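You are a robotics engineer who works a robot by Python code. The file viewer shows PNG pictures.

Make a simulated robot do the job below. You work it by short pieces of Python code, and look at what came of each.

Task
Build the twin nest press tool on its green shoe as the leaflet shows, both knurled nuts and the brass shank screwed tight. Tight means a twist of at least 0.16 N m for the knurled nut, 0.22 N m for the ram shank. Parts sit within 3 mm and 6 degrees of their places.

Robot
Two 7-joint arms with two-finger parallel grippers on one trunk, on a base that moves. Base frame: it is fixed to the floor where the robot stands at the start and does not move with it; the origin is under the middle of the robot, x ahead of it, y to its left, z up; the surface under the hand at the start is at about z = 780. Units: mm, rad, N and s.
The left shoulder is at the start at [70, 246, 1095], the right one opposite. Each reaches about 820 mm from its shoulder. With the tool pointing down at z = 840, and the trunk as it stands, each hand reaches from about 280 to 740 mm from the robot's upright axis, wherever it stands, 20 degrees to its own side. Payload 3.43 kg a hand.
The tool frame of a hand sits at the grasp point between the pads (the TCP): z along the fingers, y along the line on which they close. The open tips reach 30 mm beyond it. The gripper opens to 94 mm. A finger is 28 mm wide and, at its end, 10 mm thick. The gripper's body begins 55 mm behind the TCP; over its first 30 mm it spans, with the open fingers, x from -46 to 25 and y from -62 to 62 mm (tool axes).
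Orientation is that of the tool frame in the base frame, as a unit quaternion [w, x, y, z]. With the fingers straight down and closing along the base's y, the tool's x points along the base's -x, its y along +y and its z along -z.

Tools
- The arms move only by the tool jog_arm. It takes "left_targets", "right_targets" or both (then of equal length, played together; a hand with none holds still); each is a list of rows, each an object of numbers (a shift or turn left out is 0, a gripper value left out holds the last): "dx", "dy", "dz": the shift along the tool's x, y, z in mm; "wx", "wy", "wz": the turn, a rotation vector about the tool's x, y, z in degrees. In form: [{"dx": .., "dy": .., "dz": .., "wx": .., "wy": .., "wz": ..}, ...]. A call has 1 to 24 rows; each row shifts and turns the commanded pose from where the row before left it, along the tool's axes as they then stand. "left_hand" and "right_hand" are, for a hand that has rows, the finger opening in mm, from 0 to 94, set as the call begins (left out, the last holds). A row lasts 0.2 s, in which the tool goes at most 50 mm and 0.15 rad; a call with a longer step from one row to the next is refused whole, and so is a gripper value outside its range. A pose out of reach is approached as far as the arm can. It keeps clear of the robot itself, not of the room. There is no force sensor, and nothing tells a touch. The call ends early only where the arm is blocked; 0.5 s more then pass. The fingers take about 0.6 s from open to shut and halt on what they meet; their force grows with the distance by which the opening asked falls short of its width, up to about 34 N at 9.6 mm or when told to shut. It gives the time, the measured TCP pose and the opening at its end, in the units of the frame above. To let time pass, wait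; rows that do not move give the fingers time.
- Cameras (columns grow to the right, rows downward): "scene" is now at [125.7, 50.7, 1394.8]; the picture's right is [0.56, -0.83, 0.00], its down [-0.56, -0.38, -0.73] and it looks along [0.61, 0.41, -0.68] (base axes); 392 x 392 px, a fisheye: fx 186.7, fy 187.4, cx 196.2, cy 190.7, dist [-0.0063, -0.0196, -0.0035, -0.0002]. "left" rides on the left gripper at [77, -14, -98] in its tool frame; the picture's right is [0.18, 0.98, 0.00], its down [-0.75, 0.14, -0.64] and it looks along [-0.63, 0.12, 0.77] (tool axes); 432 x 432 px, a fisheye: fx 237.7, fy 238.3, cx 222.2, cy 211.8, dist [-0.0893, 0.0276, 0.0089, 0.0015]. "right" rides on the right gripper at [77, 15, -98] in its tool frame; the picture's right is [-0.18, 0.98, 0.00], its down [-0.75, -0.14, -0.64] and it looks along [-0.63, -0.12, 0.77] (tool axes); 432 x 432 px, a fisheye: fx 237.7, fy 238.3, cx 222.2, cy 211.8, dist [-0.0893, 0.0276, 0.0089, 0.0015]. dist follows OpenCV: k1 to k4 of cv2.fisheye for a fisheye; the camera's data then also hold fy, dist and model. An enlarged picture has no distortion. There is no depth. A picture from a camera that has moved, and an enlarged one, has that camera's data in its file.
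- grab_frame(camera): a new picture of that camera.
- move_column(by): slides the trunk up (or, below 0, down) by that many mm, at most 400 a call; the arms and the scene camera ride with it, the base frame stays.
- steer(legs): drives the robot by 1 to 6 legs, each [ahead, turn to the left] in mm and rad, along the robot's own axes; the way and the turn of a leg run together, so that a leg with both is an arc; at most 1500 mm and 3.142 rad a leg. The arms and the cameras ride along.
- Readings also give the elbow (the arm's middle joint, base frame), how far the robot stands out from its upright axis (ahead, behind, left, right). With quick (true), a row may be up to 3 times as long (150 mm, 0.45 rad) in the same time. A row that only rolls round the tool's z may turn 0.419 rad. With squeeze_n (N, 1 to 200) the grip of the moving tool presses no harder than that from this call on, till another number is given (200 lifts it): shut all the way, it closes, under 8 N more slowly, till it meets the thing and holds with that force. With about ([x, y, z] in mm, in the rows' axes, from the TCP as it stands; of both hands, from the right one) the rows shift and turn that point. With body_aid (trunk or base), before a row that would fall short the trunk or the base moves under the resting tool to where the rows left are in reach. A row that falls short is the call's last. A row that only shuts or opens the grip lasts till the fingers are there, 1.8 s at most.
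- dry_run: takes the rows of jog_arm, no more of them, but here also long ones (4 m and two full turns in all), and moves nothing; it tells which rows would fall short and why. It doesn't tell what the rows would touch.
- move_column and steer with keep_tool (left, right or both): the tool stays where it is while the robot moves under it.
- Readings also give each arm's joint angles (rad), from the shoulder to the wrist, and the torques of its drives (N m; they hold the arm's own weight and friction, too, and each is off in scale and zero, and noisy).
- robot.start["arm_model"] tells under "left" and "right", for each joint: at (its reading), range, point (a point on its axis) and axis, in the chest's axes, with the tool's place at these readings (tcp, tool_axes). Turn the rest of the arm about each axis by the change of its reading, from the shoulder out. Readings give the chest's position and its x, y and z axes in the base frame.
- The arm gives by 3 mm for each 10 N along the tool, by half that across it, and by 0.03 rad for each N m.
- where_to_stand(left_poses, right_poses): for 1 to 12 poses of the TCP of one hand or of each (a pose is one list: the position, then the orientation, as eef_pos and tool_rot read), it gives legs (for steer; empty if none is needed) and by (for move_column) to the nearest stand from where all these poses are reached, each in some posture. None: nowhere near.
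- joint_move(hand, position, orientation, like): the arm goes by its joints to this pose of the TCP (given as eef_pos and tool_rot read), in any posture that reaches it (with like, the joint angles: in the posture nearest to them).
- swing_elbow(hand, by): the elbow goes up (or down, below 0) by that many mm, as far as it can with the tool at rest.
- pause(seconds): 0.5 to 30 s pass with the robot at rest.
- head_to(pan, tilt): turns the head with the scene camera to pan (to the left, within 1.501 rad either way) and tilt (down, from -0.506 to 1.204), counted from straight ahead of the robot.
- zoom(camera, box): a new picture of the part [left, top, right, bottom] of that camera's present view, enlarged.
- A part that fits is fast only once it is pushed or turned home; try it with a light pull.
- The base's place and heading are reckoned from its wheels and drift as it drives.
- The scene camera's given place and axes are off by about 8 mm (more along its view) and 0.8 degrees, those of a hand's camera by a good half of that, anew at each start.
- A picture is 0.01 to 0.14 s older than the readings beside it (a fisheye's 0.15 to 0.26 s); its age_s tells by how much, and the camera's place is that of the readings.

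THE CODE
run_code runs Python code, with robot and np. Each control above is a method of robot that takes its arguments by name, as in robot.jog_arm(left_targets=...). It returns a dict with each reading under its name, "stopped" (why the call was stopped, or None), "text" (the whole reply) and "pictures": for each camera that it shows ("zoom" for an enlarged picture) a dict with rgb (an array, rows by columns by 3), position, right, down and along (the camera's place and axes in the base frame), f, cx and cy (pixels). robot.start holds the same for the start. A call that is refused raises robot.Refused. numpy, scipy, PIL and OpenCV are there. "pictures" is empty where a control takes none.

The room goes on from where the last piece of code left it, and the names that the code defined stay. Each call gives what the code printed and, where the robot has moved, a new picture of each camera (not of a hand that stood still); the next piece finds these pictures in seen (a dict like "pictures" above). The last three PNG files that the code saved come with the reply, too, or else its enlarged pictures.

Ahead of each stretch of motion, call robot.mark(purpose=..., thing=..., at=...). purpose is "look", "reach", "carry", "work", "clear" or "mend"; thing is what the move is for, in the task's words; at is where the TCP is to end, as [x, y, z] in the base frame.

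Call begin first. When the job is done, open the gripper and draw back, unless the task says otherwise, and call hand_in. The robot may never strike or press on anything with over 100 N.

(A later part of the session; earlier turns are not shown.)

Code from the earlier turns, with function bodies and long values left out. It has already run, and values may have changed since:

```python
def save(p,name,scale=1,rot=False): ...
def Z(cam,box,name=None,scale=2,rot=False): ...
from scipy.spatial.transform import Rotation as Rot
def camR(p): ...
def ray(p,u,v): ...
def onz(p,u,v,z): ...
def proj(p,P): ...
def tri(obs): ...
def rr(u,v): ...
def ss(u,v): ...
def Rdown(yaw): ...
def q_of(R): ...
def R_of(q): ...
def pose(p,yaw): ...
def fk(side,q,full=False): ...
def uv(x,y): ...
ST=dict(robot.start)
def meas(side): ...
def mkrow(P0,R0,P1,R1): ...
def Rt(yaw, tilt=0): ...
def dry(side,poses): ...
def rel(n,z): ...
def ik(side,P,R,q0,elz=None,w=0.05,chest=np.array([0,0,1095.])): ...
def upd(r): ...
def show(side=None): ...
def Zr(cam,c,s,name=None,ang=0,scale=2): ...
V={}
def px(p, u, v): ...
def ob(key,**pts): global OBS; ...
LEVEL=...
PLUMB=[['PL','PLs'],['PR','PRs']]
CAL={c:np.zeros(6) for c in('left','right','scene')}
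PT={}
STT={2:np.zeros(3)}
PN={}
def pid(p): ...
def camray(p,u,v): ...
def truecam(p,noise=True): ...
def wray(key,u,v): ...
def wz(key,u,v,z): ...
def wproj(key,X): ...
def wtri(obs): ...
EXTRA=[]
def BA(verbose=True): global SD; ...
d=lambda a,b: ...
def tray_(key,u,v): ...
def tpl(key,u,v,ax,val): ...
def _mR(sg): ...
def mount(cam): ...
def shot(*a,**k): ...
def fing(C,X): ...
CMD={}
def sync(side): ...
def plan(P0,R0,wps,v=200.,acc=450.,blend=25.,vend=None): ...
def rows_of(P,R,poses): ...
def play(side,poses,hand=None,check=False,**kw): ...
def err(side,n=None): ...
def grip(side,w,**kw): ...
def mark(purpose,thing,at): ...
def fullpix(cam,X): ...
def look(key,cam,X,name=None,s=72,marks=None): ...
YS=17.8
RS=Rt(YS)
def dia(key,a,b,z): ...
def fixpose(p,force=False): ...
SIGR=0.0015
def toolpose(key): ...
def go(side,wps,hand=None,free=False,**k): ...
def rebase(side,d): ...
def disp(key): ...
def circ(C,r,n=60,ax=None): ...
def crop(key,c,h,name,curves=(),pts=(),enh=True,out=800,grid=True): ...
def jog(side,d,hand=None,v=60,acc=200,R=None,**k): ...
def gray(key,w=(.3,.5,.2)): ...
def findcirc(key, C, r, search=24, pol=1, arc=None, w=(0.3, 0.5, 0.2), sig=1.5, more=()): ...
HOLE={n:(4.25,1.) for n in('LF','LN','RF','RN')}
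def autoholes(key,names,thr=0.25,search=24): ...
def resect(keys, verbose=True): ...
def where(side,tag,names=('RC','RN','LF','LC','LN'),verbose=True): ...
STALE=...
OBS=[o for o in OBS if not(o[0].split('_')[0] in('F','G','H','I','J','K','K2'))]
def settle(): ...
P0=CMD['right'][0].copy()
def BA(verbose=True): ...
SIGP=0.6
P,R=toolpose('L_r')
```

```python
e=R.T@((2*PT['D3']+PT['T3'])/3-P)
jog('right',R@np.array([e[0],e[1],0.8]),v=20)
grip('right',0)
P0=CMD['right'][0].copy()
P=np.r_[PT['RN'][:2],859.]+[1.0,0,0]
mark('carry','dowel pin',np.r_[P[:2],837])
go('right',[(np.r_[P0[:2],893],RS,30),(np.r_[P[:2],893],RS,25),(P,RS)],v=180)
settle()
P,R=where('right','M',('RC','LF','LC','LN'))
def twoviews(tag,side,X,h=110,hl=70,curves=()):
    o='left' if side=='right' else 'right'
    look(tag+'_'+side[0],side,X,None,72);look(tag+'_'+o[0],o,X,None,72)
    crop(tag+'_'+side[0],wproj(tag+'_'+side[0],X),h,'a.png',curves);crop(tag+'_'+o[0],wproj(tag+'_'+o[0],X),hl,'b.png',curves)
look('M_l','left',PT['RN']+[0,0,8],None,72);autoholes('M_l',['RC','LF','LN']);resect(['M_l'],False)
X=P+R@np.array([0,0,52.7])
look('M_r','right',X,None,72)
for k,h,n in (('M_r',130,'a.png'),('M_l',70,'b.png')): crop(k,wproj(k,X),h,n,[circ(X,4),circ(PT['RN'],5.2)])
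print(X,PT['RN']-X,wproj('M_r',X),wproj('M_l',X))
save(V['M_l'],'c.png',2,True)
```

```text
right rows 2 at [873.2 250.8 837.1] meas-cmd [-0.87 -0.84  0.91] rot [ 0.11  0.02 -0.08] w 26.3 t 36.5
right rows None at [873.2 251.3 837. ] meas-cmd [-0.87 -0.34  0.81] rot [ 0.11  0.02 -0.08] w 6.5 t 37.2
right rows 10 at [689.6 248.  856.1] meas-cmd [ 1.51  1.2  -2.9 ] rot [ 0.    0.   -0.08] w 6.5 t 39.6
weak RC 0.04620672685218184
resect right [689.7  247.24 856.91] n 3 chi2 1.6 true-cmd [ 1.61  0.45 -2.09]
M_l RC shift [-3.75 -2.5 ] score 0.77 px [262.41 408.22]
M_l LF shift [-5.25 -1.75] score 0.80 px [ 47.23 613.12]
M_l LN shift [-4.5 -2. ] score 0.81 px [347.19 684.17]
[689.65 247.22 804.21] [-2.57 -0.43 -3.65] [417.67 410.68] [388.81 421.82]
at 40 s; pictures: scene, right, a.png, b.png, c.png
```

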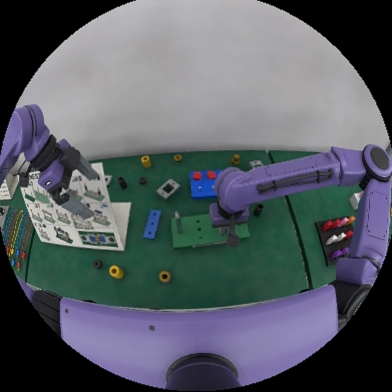

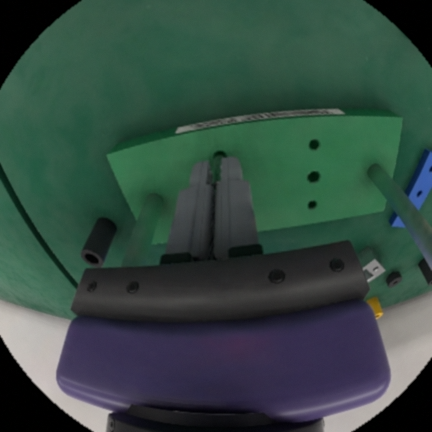

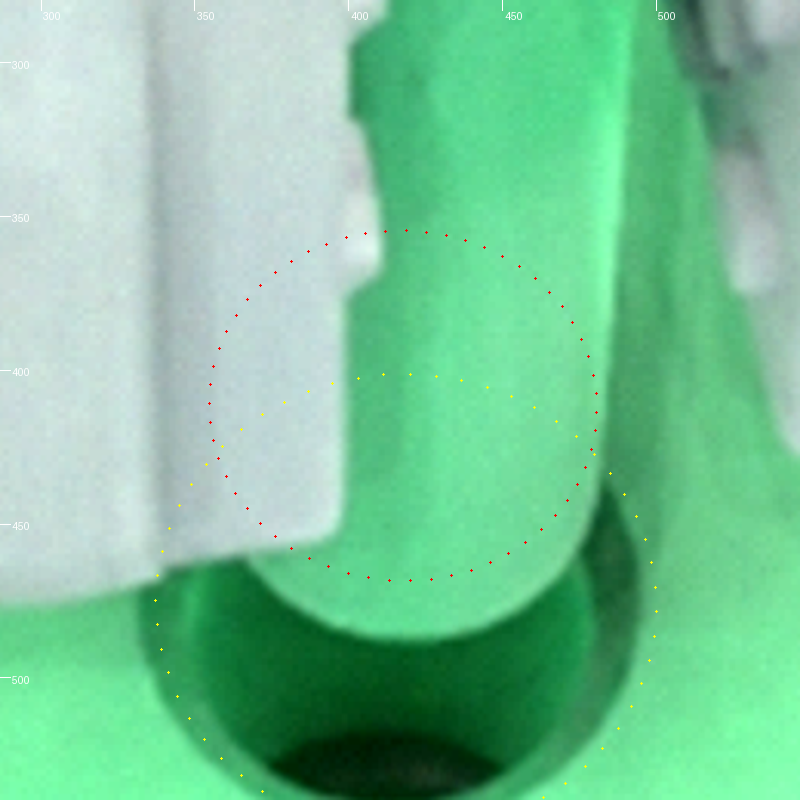

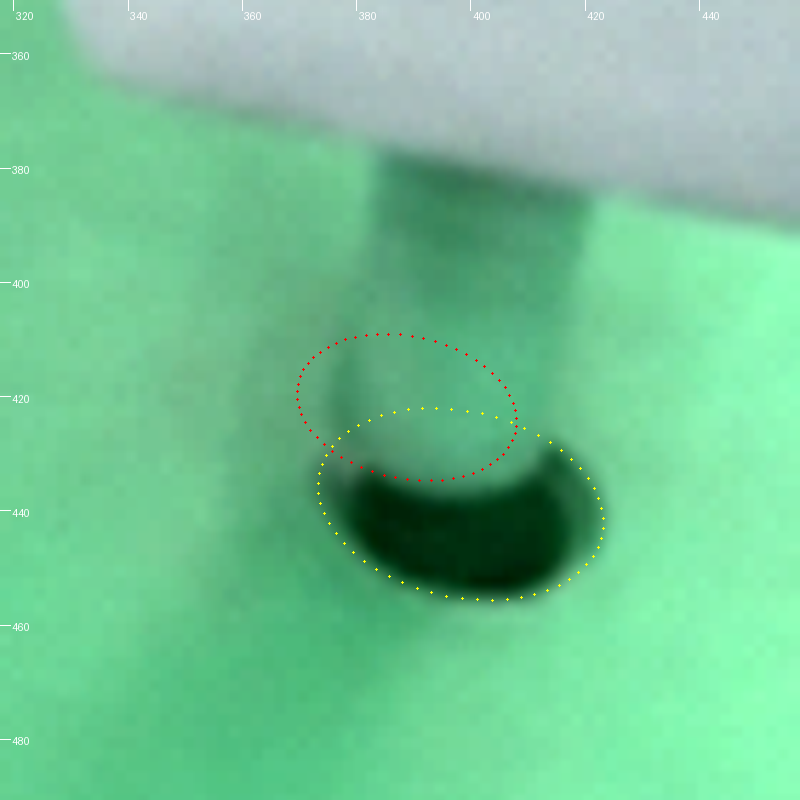

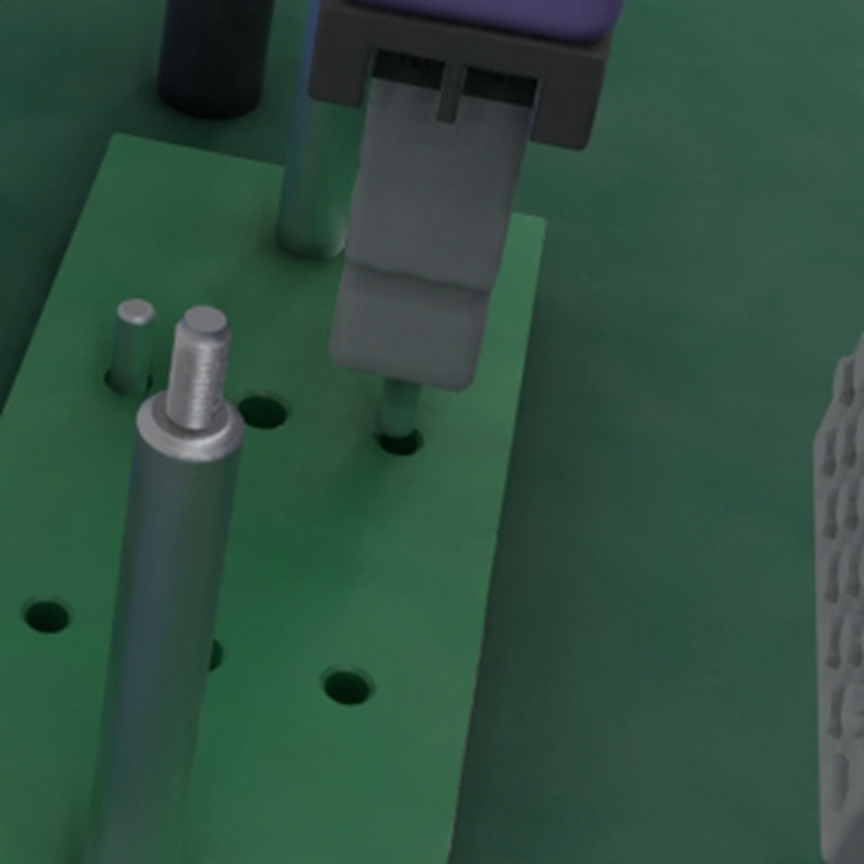

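```python
fw=YS  # arcs are in base angles; the near side is fw+180
s,v=findcirc('M_r',PT['RN']-[0,0,1],4.25,20,arc=(fw+100,fw+260));print(s,v)
ob('M_r',RN=tuple(wproj('M_r',PT['RN'])+s));P,R=resect(['M_r'])
X,e=wtri([('M_r',419,430),('M_l',395,425)]);print(X,e,R.T@(X-P),'hole-dowel',PT['RN']-X)
```

```text
[-7.75 -2.25] 0.5509180744785575
resect right [689.36 246.83 857.55] n 4 chi2 5.3 true-cmd [ 1.27  0.03 -1.45]
[688.48 246.64 803.62] [0.1 0.1] [ 0.82  0.08 53.92] hole-dowel [-1.4   0.16 -3.06]
at 40 s; pictures: none, as the robot has not moved
```

```python
P0=CMD['right'][0].copy();c=PT['RN']-X
mark('work','dowel pin',[688,247,839])
go('right',[(P0+[c[0],c[1],-1],RS,1.5),(P0+[c[0],c[1],-18.1-6],RS)],v=35,acc=150,check=False)
settle();print(ST['right_joint torques'])
P1,R=where('right','N',('LF','LC','LN'))
jog('right',[0,0,8.5],v=25)
settle();print(ST['right_joint torques'])
P2,R=where('right','O',('LF','LC','LN'))
print(P1-P,P2-P1)
```

```text
right rows 5 at [687.6 246.8 838.5] meas-cmd [ 0.91 -0.16  3.6 ] rot [ 0.02 -0.11 -0.08] w 6.5 t 41.5
[10.05, -1.36, 5.5, -1.61, -0.05, -0.03, 0.11]
resect right [687.68 247.6  839.04] n 3 chi2 0.1 true-cmd [0.99 0.64 4.14]
right rows 3 at [687.7 246.7 843.2] meas-cmd [ 1.01 -0.26 -0.2 ] rot [ 0.11  0.02 -0.08] w 6.5 t 43.1
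[12.33, -0.42, 7.82, -2.01, -0.04, -0.33, 0.13]
resect right [688.1  246.93 843.93] n 3 chi2 0.6 true-cmd [ 1.41 -0.03  0.53]
[ -1.67   0.77 -18.5 ] [ 0.42 -0.67  4.89]
at 44 s; pictures: scene, right, 217_zoom.png, 221_zoom.png
```

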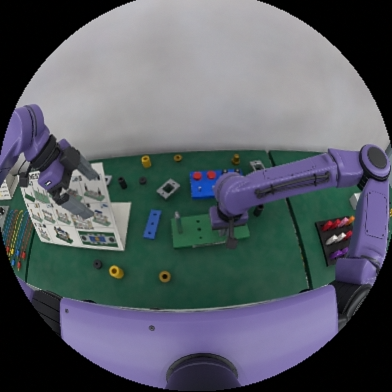

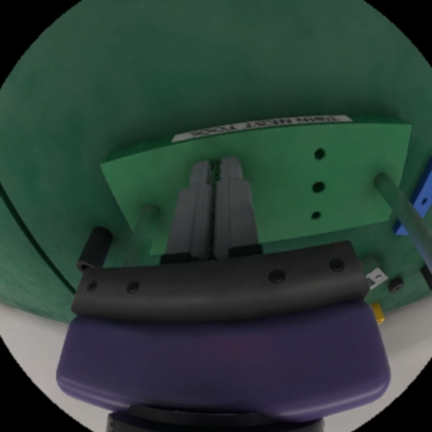

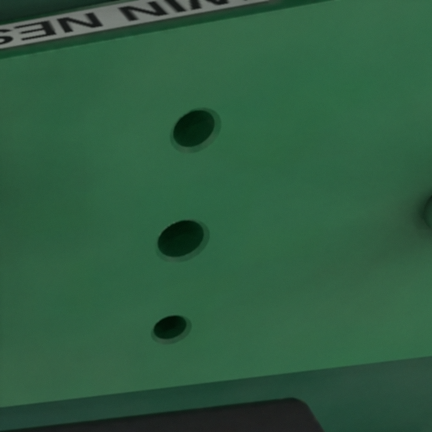

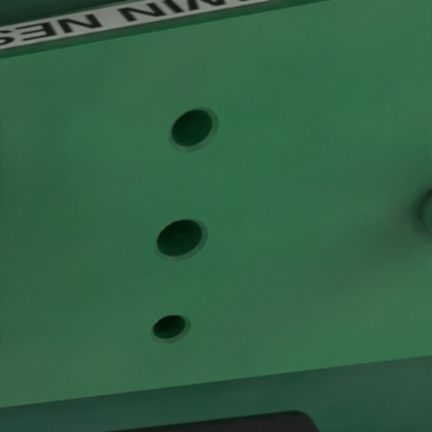

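```python
def tool_pt(key,u,v,z):
    P,R=toolpose(key);X=wz(key,u,v,z);return R.T@(X-P),X
mark('carry','dowel pin',[688,247,839])
jog('right',[0,0,-5.5],v=30)
mark('clear','dowel pin',[688,247,890])
grip('right',26)
def reach_dowel(n,tag):
    P0=CMD['right'][0].copy()
    P=np.r_[(PT['D'+n][:2]*2+PT['T'+n][:2])/3,851.0]+[1,0,0]
    mark('reach','dowel pin',np.r_[P[:2],838])
    go('right',[(np.r_[P0[:2],892],RS,25),(np.r_[P[:2],892],RS,30),(P,RS)],v=180)
    settle()
    k=tag+'_r';look(k,'right',PT['D'+n]-[0,0,8],None,72)
    s,v=findcirc(k,PT['D'+n],3.0,45,pol=-1,w=(1,0,0));c=wproj(k,PT['D'+n])+s;print('top',s,v)
    ob(k,**{'D'+n:tuple(c)})
    s2,v=findcirc(k,PT['T'+n],5.5,45,pol=1,arc=(YS+80,YS+280),w=(0,0,1));print('hole',s2,v)
    if np.linalg.norm(s2-s)<12: ob(k,**{'T'+n:tuple(wproj(k,PT['T'+n])+s2)})
    P,R=resect([k]);e=R.T@((2*PT['D'+n]+PT['T'+n])/3-P);print('in tool',e)
    crop(k,wproj(k,PT['D'+n]-[0,0,8]),300,'a.png',[circ(PT['D'+n],3),circ(PT['T'+n],5.5)],enh=False)
    return P,R
P,R=reach_dowel('2','P')
```

```text
right rows 2 at [687.2 246.7 839.1] meas-cmd [ 0.51 -0.26  1.2 ] rot [ 0.    0.   -0.08] w 6.5 t 44.3
right rows None at [688.9 246.4 838.5] meas-cmd [ 2.21 -0.56  0.6 ] rot [ 0.    0.   -0.08] w 26.5 t 44.8
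right rows 10 at [859.9 298.8 850.8] meas-cmd [-0.74 -1.7  -0.2 ] rot [ 0.    0.   -0.08] w 26.5 t 47.3
top [-3.25 11.75] 0.39337220338797657
hole [0.25 9.25] 0.5992161471844262
resect right [860.38 299.92 850.78] n 2 chi2 2.1 true-cmd [-0.26 -0.58 -0.22]
in tool [ 0.49  0.75 39.66]
at 48 s; pictures: scene, right, a.png
```

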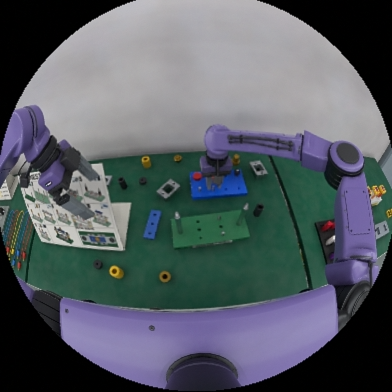

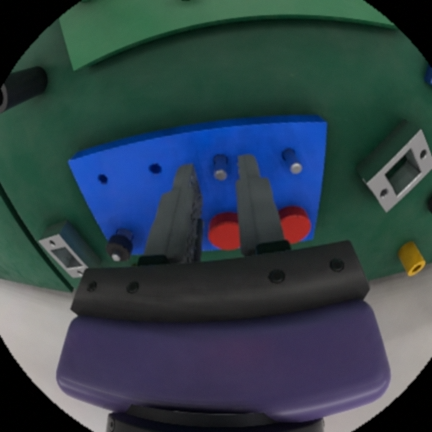

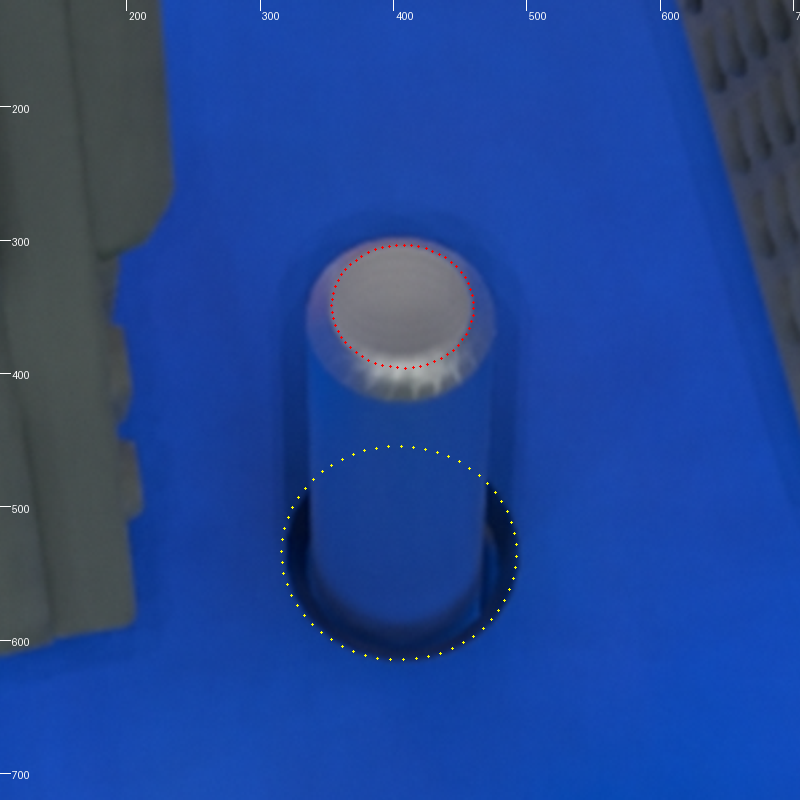

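```python
def take_dowel(n,P,hole,tag,off,vis):
    T=np.r_[(2*PT['D'+n]+PT['T'+n])[:2]/3,838.]
    jog('right',T-P,v=50);grip('right',0)
    P0=CMD['right'][0].copy()
    Q=np.r_[PT[hole][:2],861.]+off
    mark('carry','dowel pin',np.r_[Q[:2],838])
    go('right',[(np.r_[P0[:2],893],RS,30),(np.r_[Q[:2],893],RS,25),(Q,RS)],v=180)
    settle()
    P,R=where('right',tag,vis)
    look(tag+'_l','left',PT[hole]+[0,0,8],None,72);autoholes(tag+'_l',[m for m in('RC','LF','LN') if m!=hole],0.5);resect([tag+'_l'],False)
    X=P+R@np.array([0,0,52.8])
    look(tag+'_r','right',X,None,72)
    for k,h,nm in ((tag+'_r',150,'a.png'),(tag+'_l',70,'b.png')): crop(k,wproj(k,X),h,nm,[circ(X,4),circ(PT[hole],5.2)])
    print(X,PT[hole]-X,wproj(tag+'_r',X),wproj(tag+'_l',X))
    return P,R,X
P,R,X=take_dowel('2',P,'LF','Q',np.array([0.3,0,0]),('RC','LC','LN'))
```

```text
right rows 3 at [860.3 299.9 839.1] meas-cmd [ 0.4  -1.18  0.88] rot [ 0.    0.   -0.08] w 26.5 t 48.8
right rows None at [860.3 299.9 838.9] meas-cmd [ 0.4  -1.18  0.68] rot [ 0.    0.   -0.08] w 6.6 t 49.3
right rows 8 at [719.8 330.4 860.8] meas-cmd [-0.76 -2.5  -0.2 ] rot [0.34 0.05 0.03] w 6.6 t 51.5
resect right [719.55 329.97 861.28] n 3 chi2 0.8 true-cmd [-1.   -2.93  0.28]
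Q_l RC shift [-1.5 -2.5] score 0.82 px [637.89 229.85]
Q_l LN shift [-2. -2.] score 0.81 px [724.15 510.52]
[719.46 330.23 808.48] [ 0.8   2.67 -7.94] [425.94 425.02] [434.37 401.29]
at 52 s; pictures: scene, right, a.png, b.png
```

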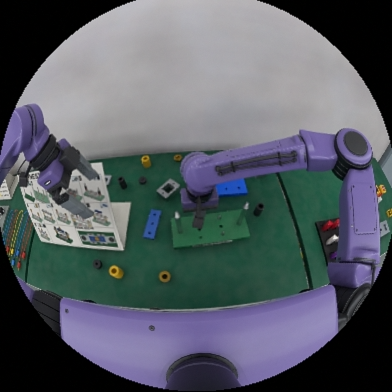

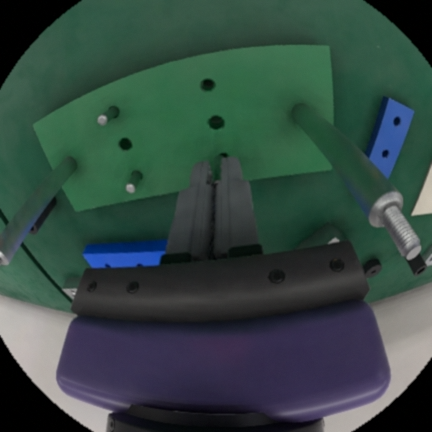

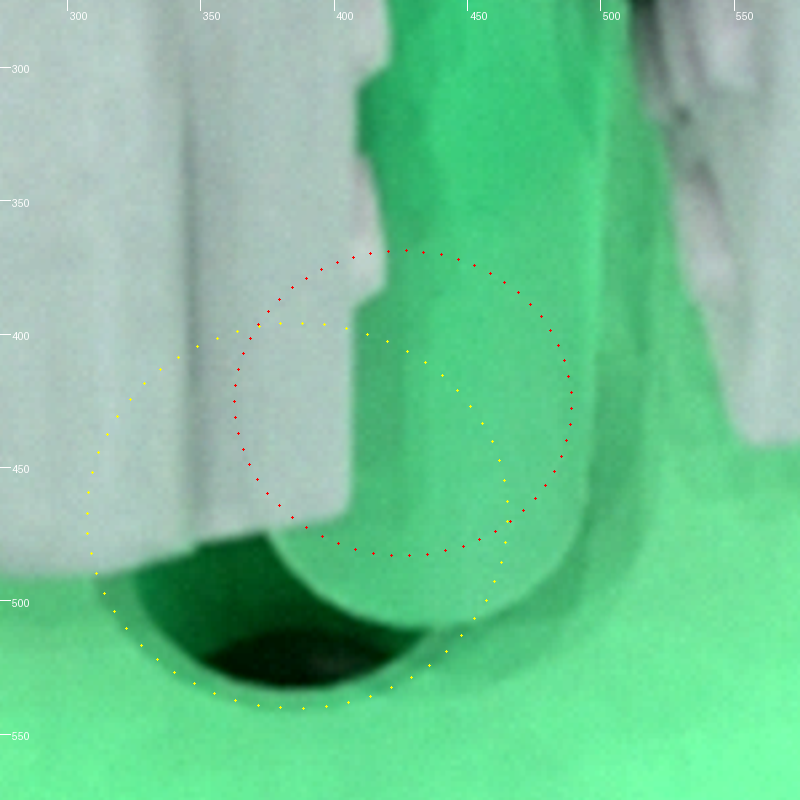

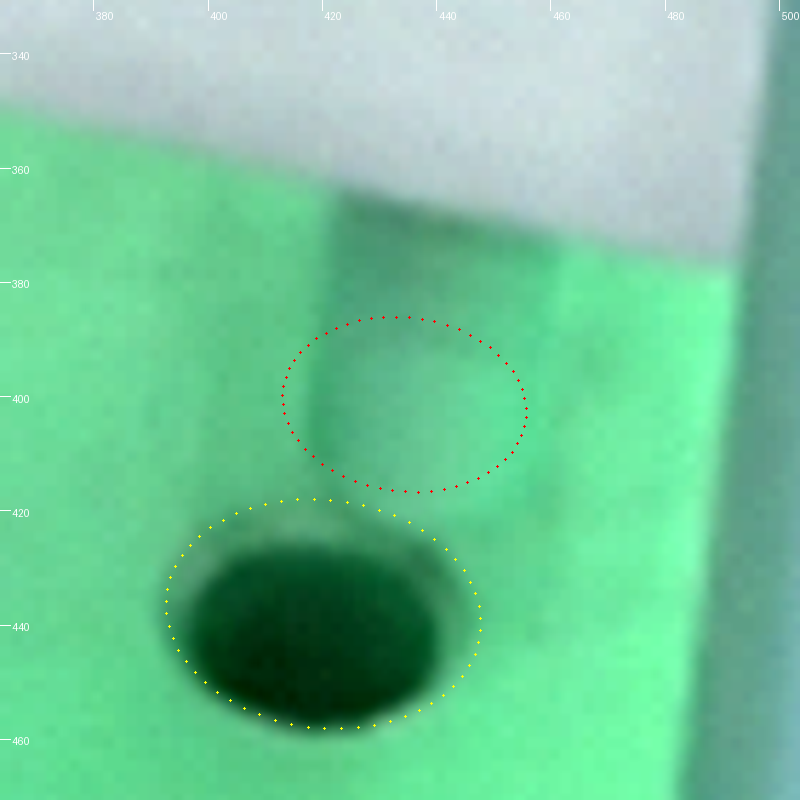

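```python
X,e=wtri([('Q_r',432,453),('Q_l',438,407)]);print(X,e,R.T@(X-P),'hole-dowel',PT['LF']-X)
def seat_dowel(hole,X,tag,vis,P):
    P0=CMD['right'][0].copy();c=PT[hole]-X
    mark('carry','dowel pin',P+[c[0],c[1],c[2]-15])
    go('right',[(P0+[c[0],c[1],c[2]+3.5],RS,2),(P0+[c[0],c[1],c[2]-15-4],RS)],v=35,acc=150,check=False)
    print('expected z',P[2]+c[2]-15,ST['right_joint torques'])
    return abs(ST['right_eef_pos'][2]-(P[2]+c[2]-15))<2.5
ok=seat_dowel('LF',X,'R',('RC','LC','LN'),P)
if ok:
    mark('clear','dowel pin',[720,333,890])
    grip('right',26)
    P,R=reach_dowel('1','S')
```

```text
[718.66 329.7  806.81] [0.21 0.21] [ 0.92 -0.27 54.47] hole-dowel [ 1.59  3.21 -6.27]
right rows 5 at [722.  333.8 838.8] meas-cmd [-0.15 -2.31  3.07] rot [-0.04  0.23  0.03] w 6.6 t 53.3
expected z 840.0097054458192 [12.71, -1.21, 7.36, -3.26, -0.35, 0.27, 0.13]
right rows None at [721.7 334.9 837.5] meas-cmd [-0.45 -1.21  1.77] rot [-0.15  0.21  0.03] w 26.4 t 54.0
right rows 8 at [847.7 348.1 853.1] meas-cmd [-0.28 -0.61  2.1 ] rot [ 0.08  0.24 -0.19] w 26.4 t 56.0
top [-5.25 -7.  ] 0.3829456446248418
hole [-1.5 -3.5] 0.6173172301180421
resect right [846.93 348.14 852.8 ] n 2 chi2 2.4 true-cmd [-1.05 -0.57  1.8 ]
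in tool [-0.26  0.35 41.69]
at 57 s; pictures: scene, right, a.png
```

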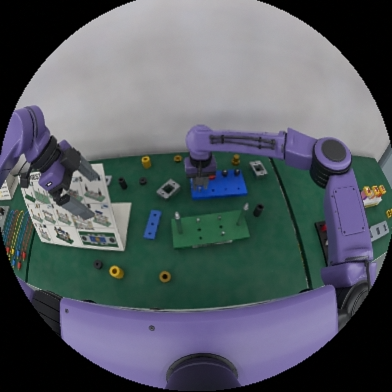

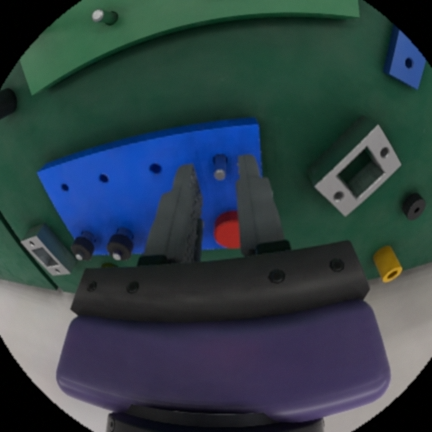

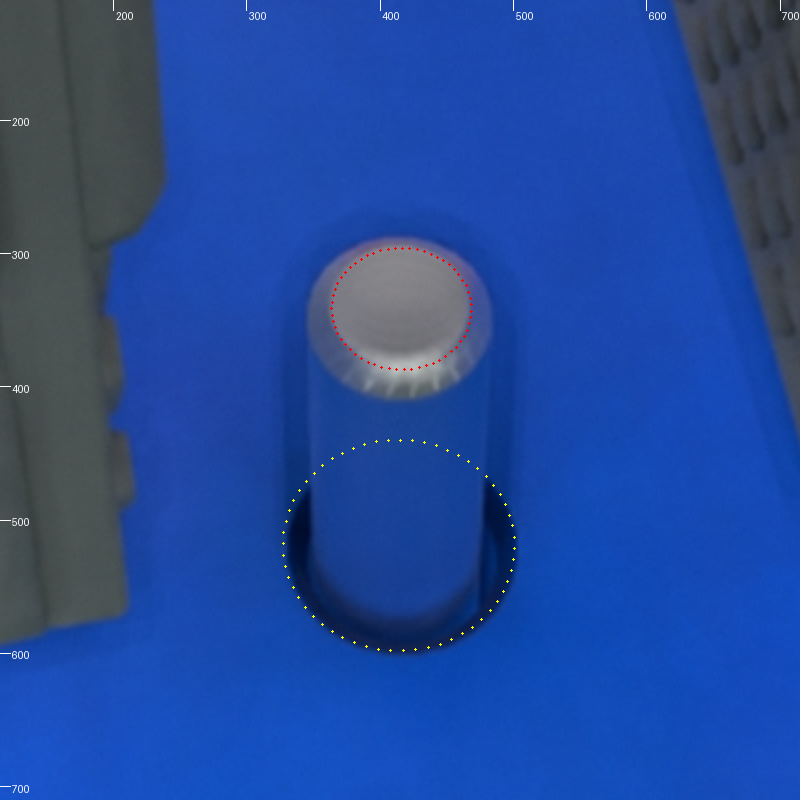

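```python
shot('S_r_nest1','right',(358,168),110);shot('S_r_red','right',(232,228),72);shot('S_r_nutF','right',(396,230),72);shot('S_r_punch','right',(102,245),80);shot('S_r_LF','right',(104,36),72)
P,R,X=take_dowel('1',P,'LN','T',np.array([-0.5,1.0,0.5]),('RC',))
```

```text
right rows 3 at [847.6 348.9 837.1] meas-cmd [-0.43 -0.38  0.9 ] rot [ 0.1   0.13 -0.19] w 26.4 t 57.5
right rows None at [847.7 348.9 836.8] meas-cmd [-0.33 -0.38  0.6 ] rot [ 0.1   0.13 -0.19] w 6.5 t 58.1
right rows 10 at [665.  315.4 861.9] meas-cmd [ 0.39 -0.91  0.4 ] rot [ 0.1   0.13 -0.19] w 6.5 t 60.7
resect right [664.4  315.91 862.24] n 1 chi2 0.3 true-cmd [-0.21 -0.4   0.74]
T_l RC shift [ 1.5  -2.25] score 0.82 px [313.66 157.53]
T_l LF shift [-5.5  -0.75] score 0.28 px [ 98.29 357.57]
[664.27 316.05 809.44] [ 0.84 -0.73 -8.89] [406.2  403.25] [404.74 397.51]
at 61 s; pictures: scene, right, a.png, b.png
```

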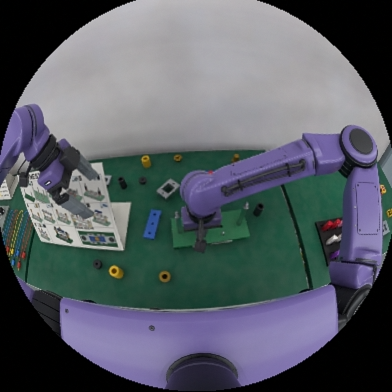

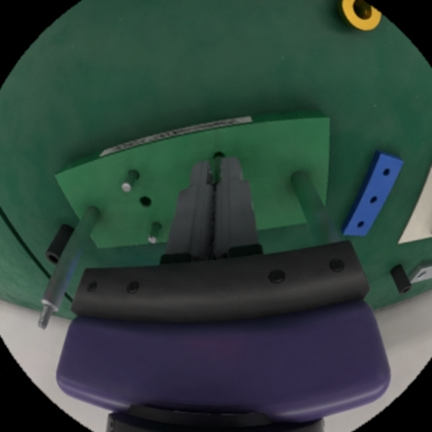

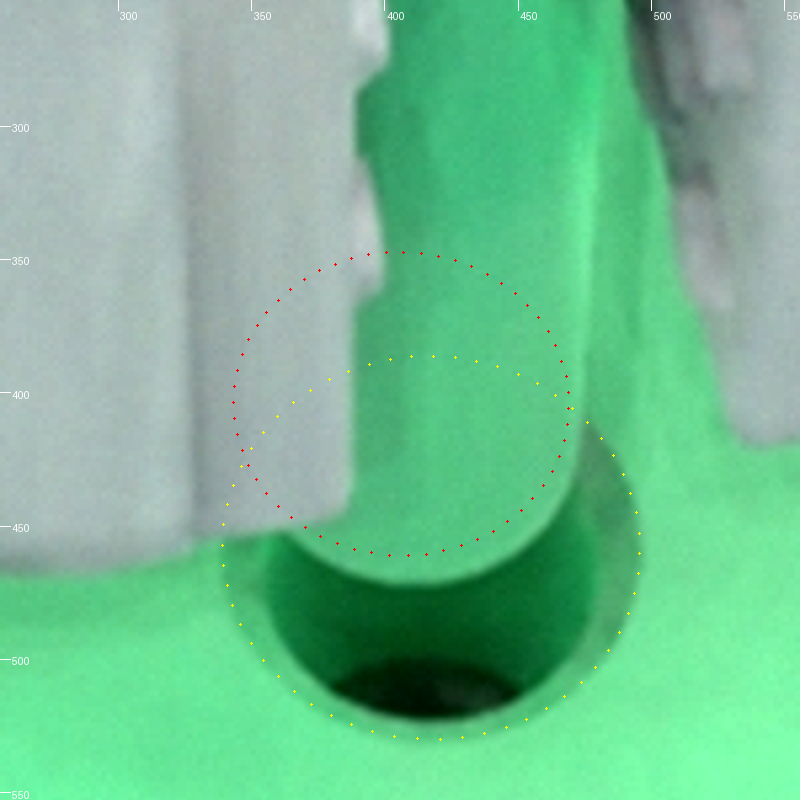

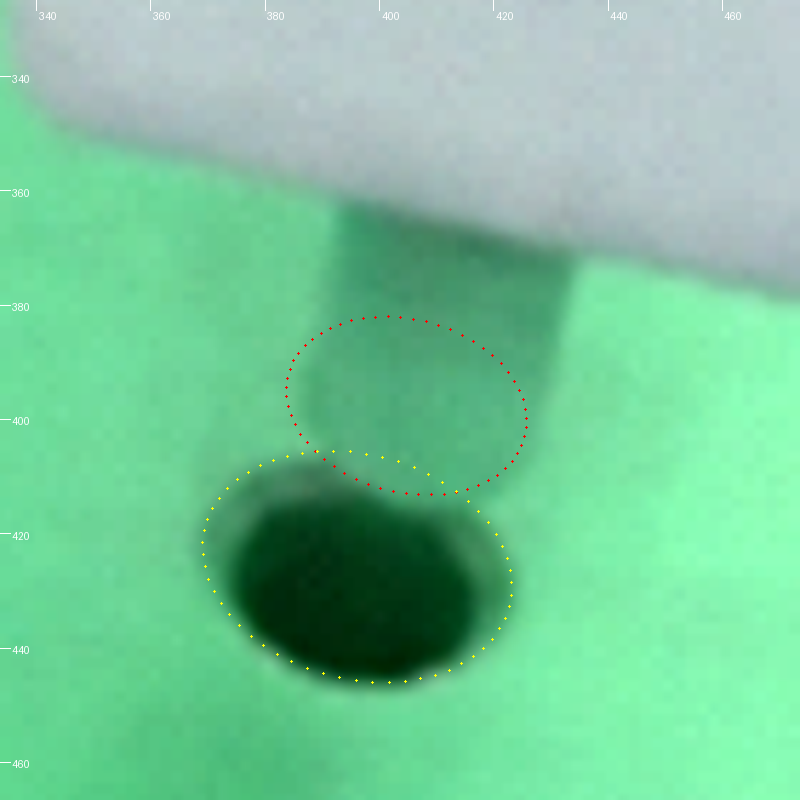

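```python
X,e=wtri([('T_r',411,415),('T_l',407,400)]);print(X,e,R.T@(X-P),'hole-dowel',PT['LN']-X)
r1,e=wtri([('A_s_tray',142,323),('s1_tray',105,194)]);print(r1,e)
r2,e=wtri([('A_s_tray',306,313),('s1_tray',277,232),('A_l_tray',218,352)]);print(r2,e)
crop('s1_tray',(190,220),170,'a.png',[circ(r1,14),circ(r2,14),circ(np.r_[r2[:2],797],15)],enh=False)
crop('A_l_tray',(218,370),110,'b.png',[circ(r2,14),circ(r2-[0,0,1],15),circ(np.r_[r2[:2],798],15)],enh=False)
crop('S_r_red',(432,432),432,'c.png',[circ(r1,14),circ(r1-[0,0,1],15),circ(np.r_[r1[:2],798],15)],enh=False)
```

```text
[663.86 315.68 808.72] [0.01 0.01] [ 0.5  -0.22 53.53] hole-dowel [ 1.25 -0.37 -8.16]
[907.98 367.97 810.65] [0.2 0.2]
[921.29 314.77 810.32] [0.54 0.72 1.03]
at 61 s; pictures: a.png, b.png, c.png
```

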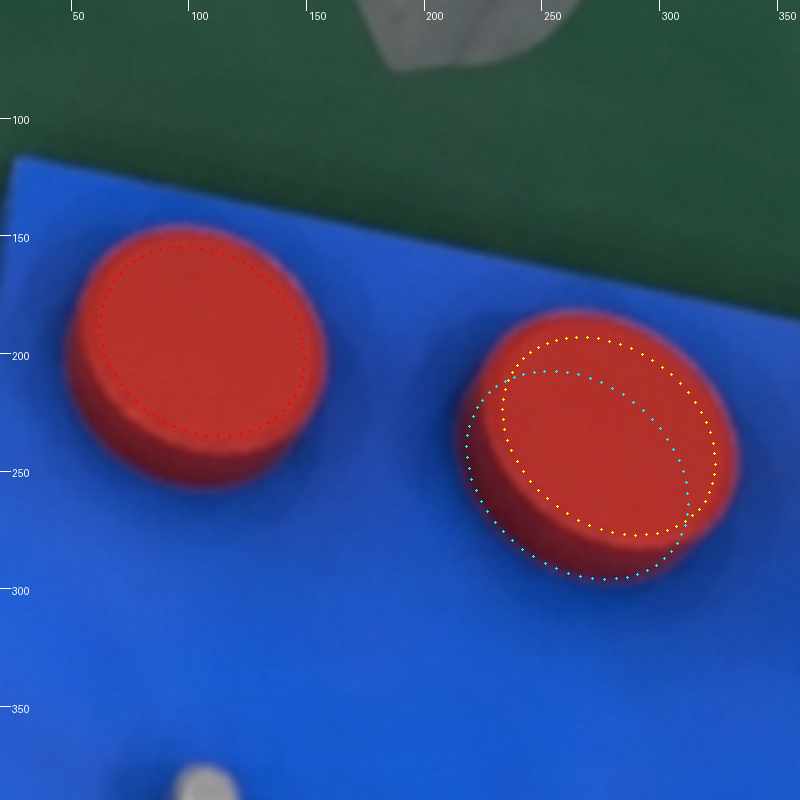

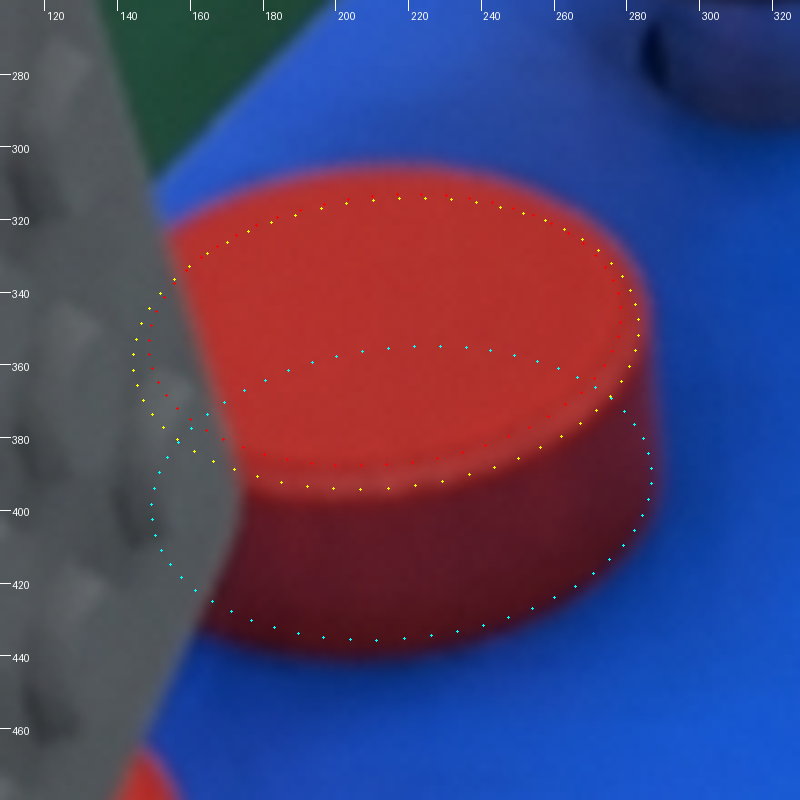

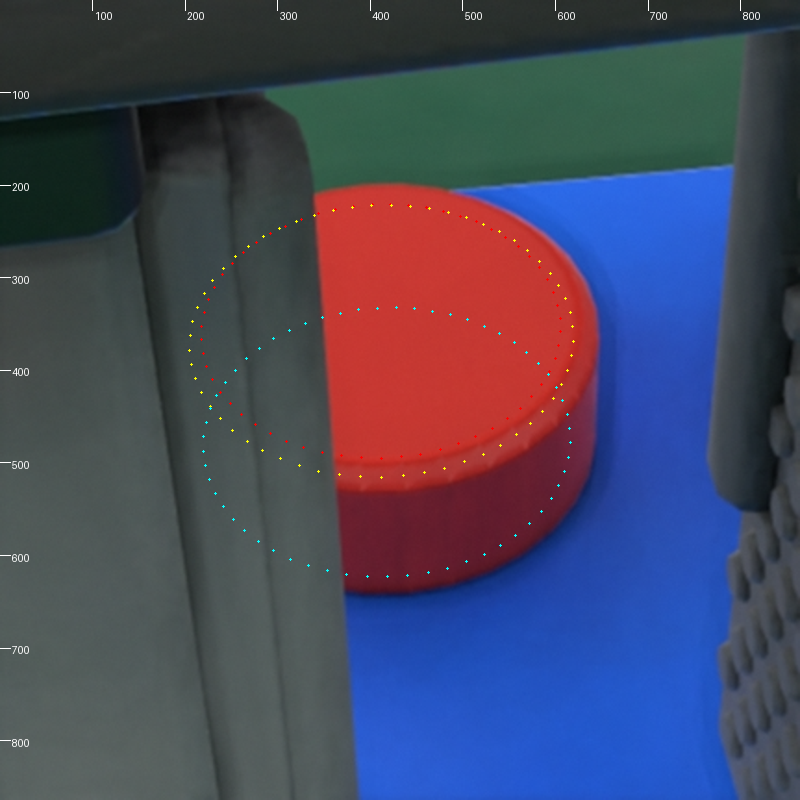

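```python
ok=seat_dowel('LN',X,'U',('RC',),P)
PT['R1']=r1.copy();PT['R2']=r2.copy();PT['R1'][2]=PT['R2'][2]=810.8
def reach_pad(n,tag):
    P0=CMD['right'][0].copy()
    P=np.r_[PT[n][:2],849.0]+[0.5,0.5,-1]
    mark('reach','red pad',np.r_[P[:2],831])
    go('right',[(np.r_[P0[:2],892],RS,25),(np.r_[P[:2],892],RS,30),(P,RS)],v=180)
    settle()
    k=tag+'_r';look(k,'right',PT[n]-[0,0,5],None,90)
    k2=tag+'_r2';look(k2,'right',[PT['T1'],PT['T2']] if n=='R1' else [PT['T1'],PT['T2'],PT['T3']],None,110 if n=='R1' else 170)
    for m in ('T1','T2','T3'): HOLE[m]=(4.5,1.)
    autoholes(k2,['T1','T2','T3'],0.4,30)
    P,R=resect([k])
    s,v=findcirc(k,PT[n]-[0,0,1],17,40,pol=-1,w=(1,0,0),arc=(YS-70,YS+70),more=[(np.r_[PT[n][:2],797.9],17,-1,(YS+110,YS+250))]);print('pad',s,v)
    X=wz(k,*(wproj(k,PT[n])+s),PT[n][2]);print('pad at',X,'in tool',R.T@(X-P))
    crop(k,(432,432),400,'a.png',[circ(X,16),circ(X-[0,0,1],17),circ(np.r_[X[:2],797.9],17)],enh=False)
    crop(k2,(432,432),432,'b.png',[circ(PT[m]-[0,0,1],4.5) for m in('T1','T2','T3')],enh=False)
    return P,R,X
if ok:
    mark('clear','dowel pin',[665,315,890])
    grip('right',44)
    P,R,X=reach_pad('R2','V')
```

```text
right rows 6 at [666.7 316.7 838.3] meas-cmd [0.84 0.75 3.96] rot [-0.04  0.23 -0.19] w 6.5 t 62.7
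expected z 839.0797486936281 [11.19, -0.87, 6.15, -3.11, -0.51, 0.05, 0.1]
right rows None at [666.1 317.  834.3] meas-cmd [ 0.24  1.05 -0.04] rot [-0.04  0.23 -0.19] w 44.6 t 63.5
right rows 12 at [924.4 315.9 846.4] meas-cmd [ 2.61  0.63 -1.6 ] rot [ 0.1   0.13 -0.19] w 44.6 t 66.5
V_r2 T1 shift [-1.25  1.  ] score 0.67 px [144.12 367.89]
V_r2 T2 shift [ 0. -1.] score 0.70 px [411.01 324.97]
V_r2 T3 shift [ 0.75 -0.75] score 0.67 px [660.66 285.92]
resect right [923.94 315.73 846.59] n 3 chi2 2.9 true-cmd [ 2.15  0.46 -1.41]
pad [ -3.   -15.25] 0.870131611604725
pad at [922.51 315.13 810.8 ] in tool [ 1.54 -0.28 35.79]
at 67 s; pictures: scene, right, a.png, b.png
```

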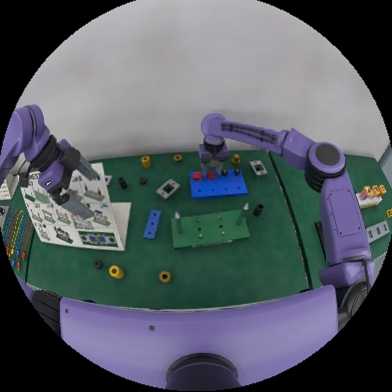

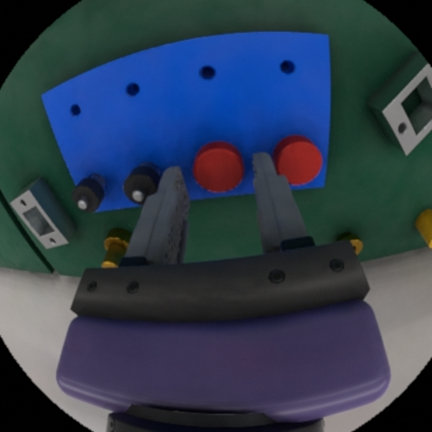

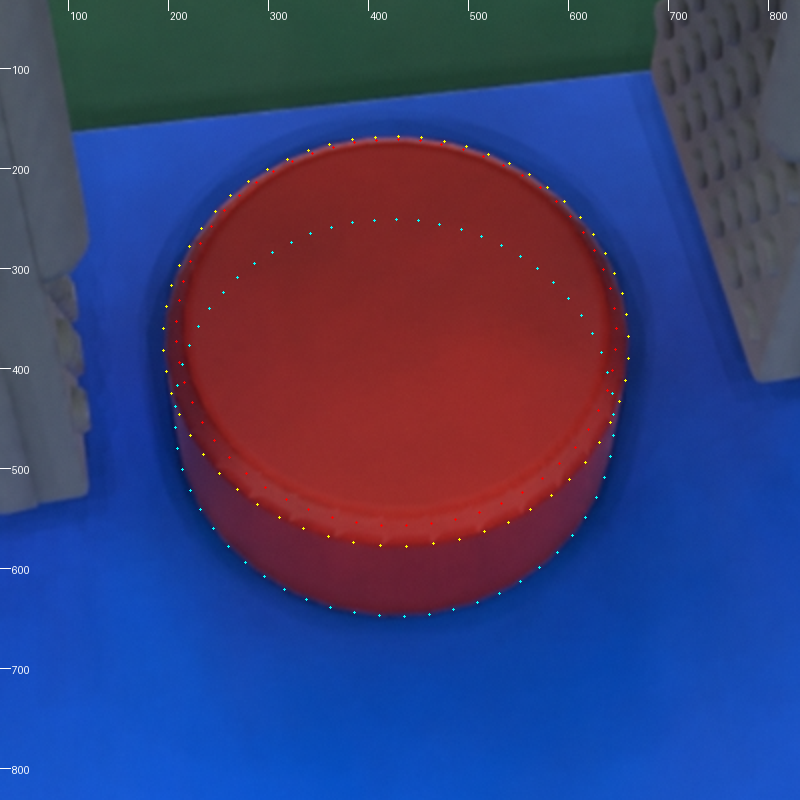

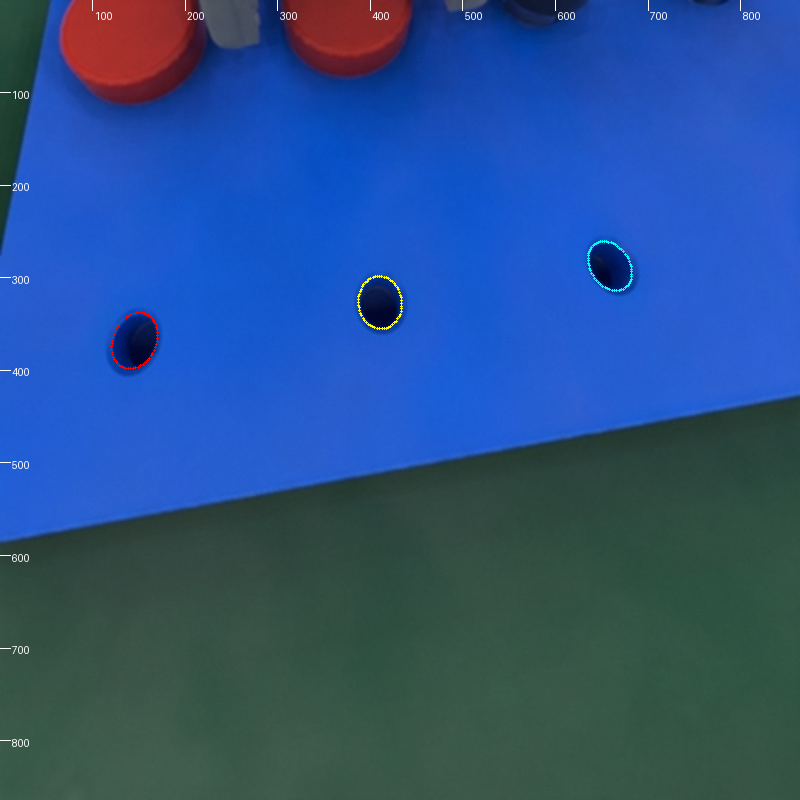

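```python
def take_pad(n,P,X,hole,tag,off):
    jog('right',np.r_[X[:2],831.0]-P,v=50);grip('right',0)
    k2=tag+'_g2';look(k2,'right',[PT['T1'],PT['T2']] if n=='R1' else [PT['T1'],PT['T2'],PT['T3']],None,120 if n=='R1' else 190)
    autoholes(k2,['T1','T2','T3'],0.4,30);P,R=resect([k2])
    k=tag+'_g';look(k,'right',X-[0,0,5],None,90)
    s,v=findcirc(k,X-[0,0,1.5],17,30,pol=-1,w=(1,0,0),arc=(YS-30,YS+30),more=[(np.r_[X[:2],797.9],17,-1,(YS+150,YS+210))]);print('pad',s,v)
    X2=wz(k,*(wproj(k,X)+s),X[2]);inh=R.T@(X2-P);print('pad top in tool',inh)
    P0=CMD['right'][0].copy()
    Q=np.r_[PT[hole][:2],857.]+off
    mark('carry','red pad',np.r_[Q[:2],835])
    go('right',[(np.r_[P0[:2],893],RS,30),(np.r_[Q[:2],893],RS,25),(Q,RS)],v=180)
    settle()
    return inh
inh=take_pad('R2',P,X,'RC','W',np.array([-0.5,1.5,0.5]))
look('W_l','left',PT['RC']+[0,0,15],'b.png',72)
look('W_r','right',PT['RC']+[0,0,15],'a.png',100)
look('W_r2','right',PT['LC']+[0,0,8],'c.png',110)
```

```text
right rows 3 at [922.  315.7 832.1] meas-cmd [ 1.64  1.03 -0.31] rot [ 0.23  0.04 -0.08] w 44.6 t 68.0
right rows None at [922.2 315.7 831.8] meas-cmd [ 1.84  1.03 -0.61] rot [ 0.23  0.04 -0.08] w 32.4 t 68.6
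W_g2 T1 shift [-1.  -1.5] score 0.67 px [140.74 362.45]
W_g2 T2 shift [-1.25 -3.5 ] score 0.69 px [403.96 320.78]
W_g2 T3 shift [-1.75 -3.25] score 0.67 px [648.93 283.14]
resect right [921.24 315.31 832.28] n 3 chi2 4.4 true-cmd [ 0.88  0.64 -0.14]
pad [-7.5  -1.25] 0.8412077698021485
pad top in tool [-1.37 -0.16 21.47]
right rows 11 at [716.8 257.8 857.5] meas-cmd [2.65 0.71 0.  ] rot [ 0.11  0.02 -0.08] w 32.4 t 71.3
at 72 s; pictures: scene, right, b.png, a.png, c.png
```

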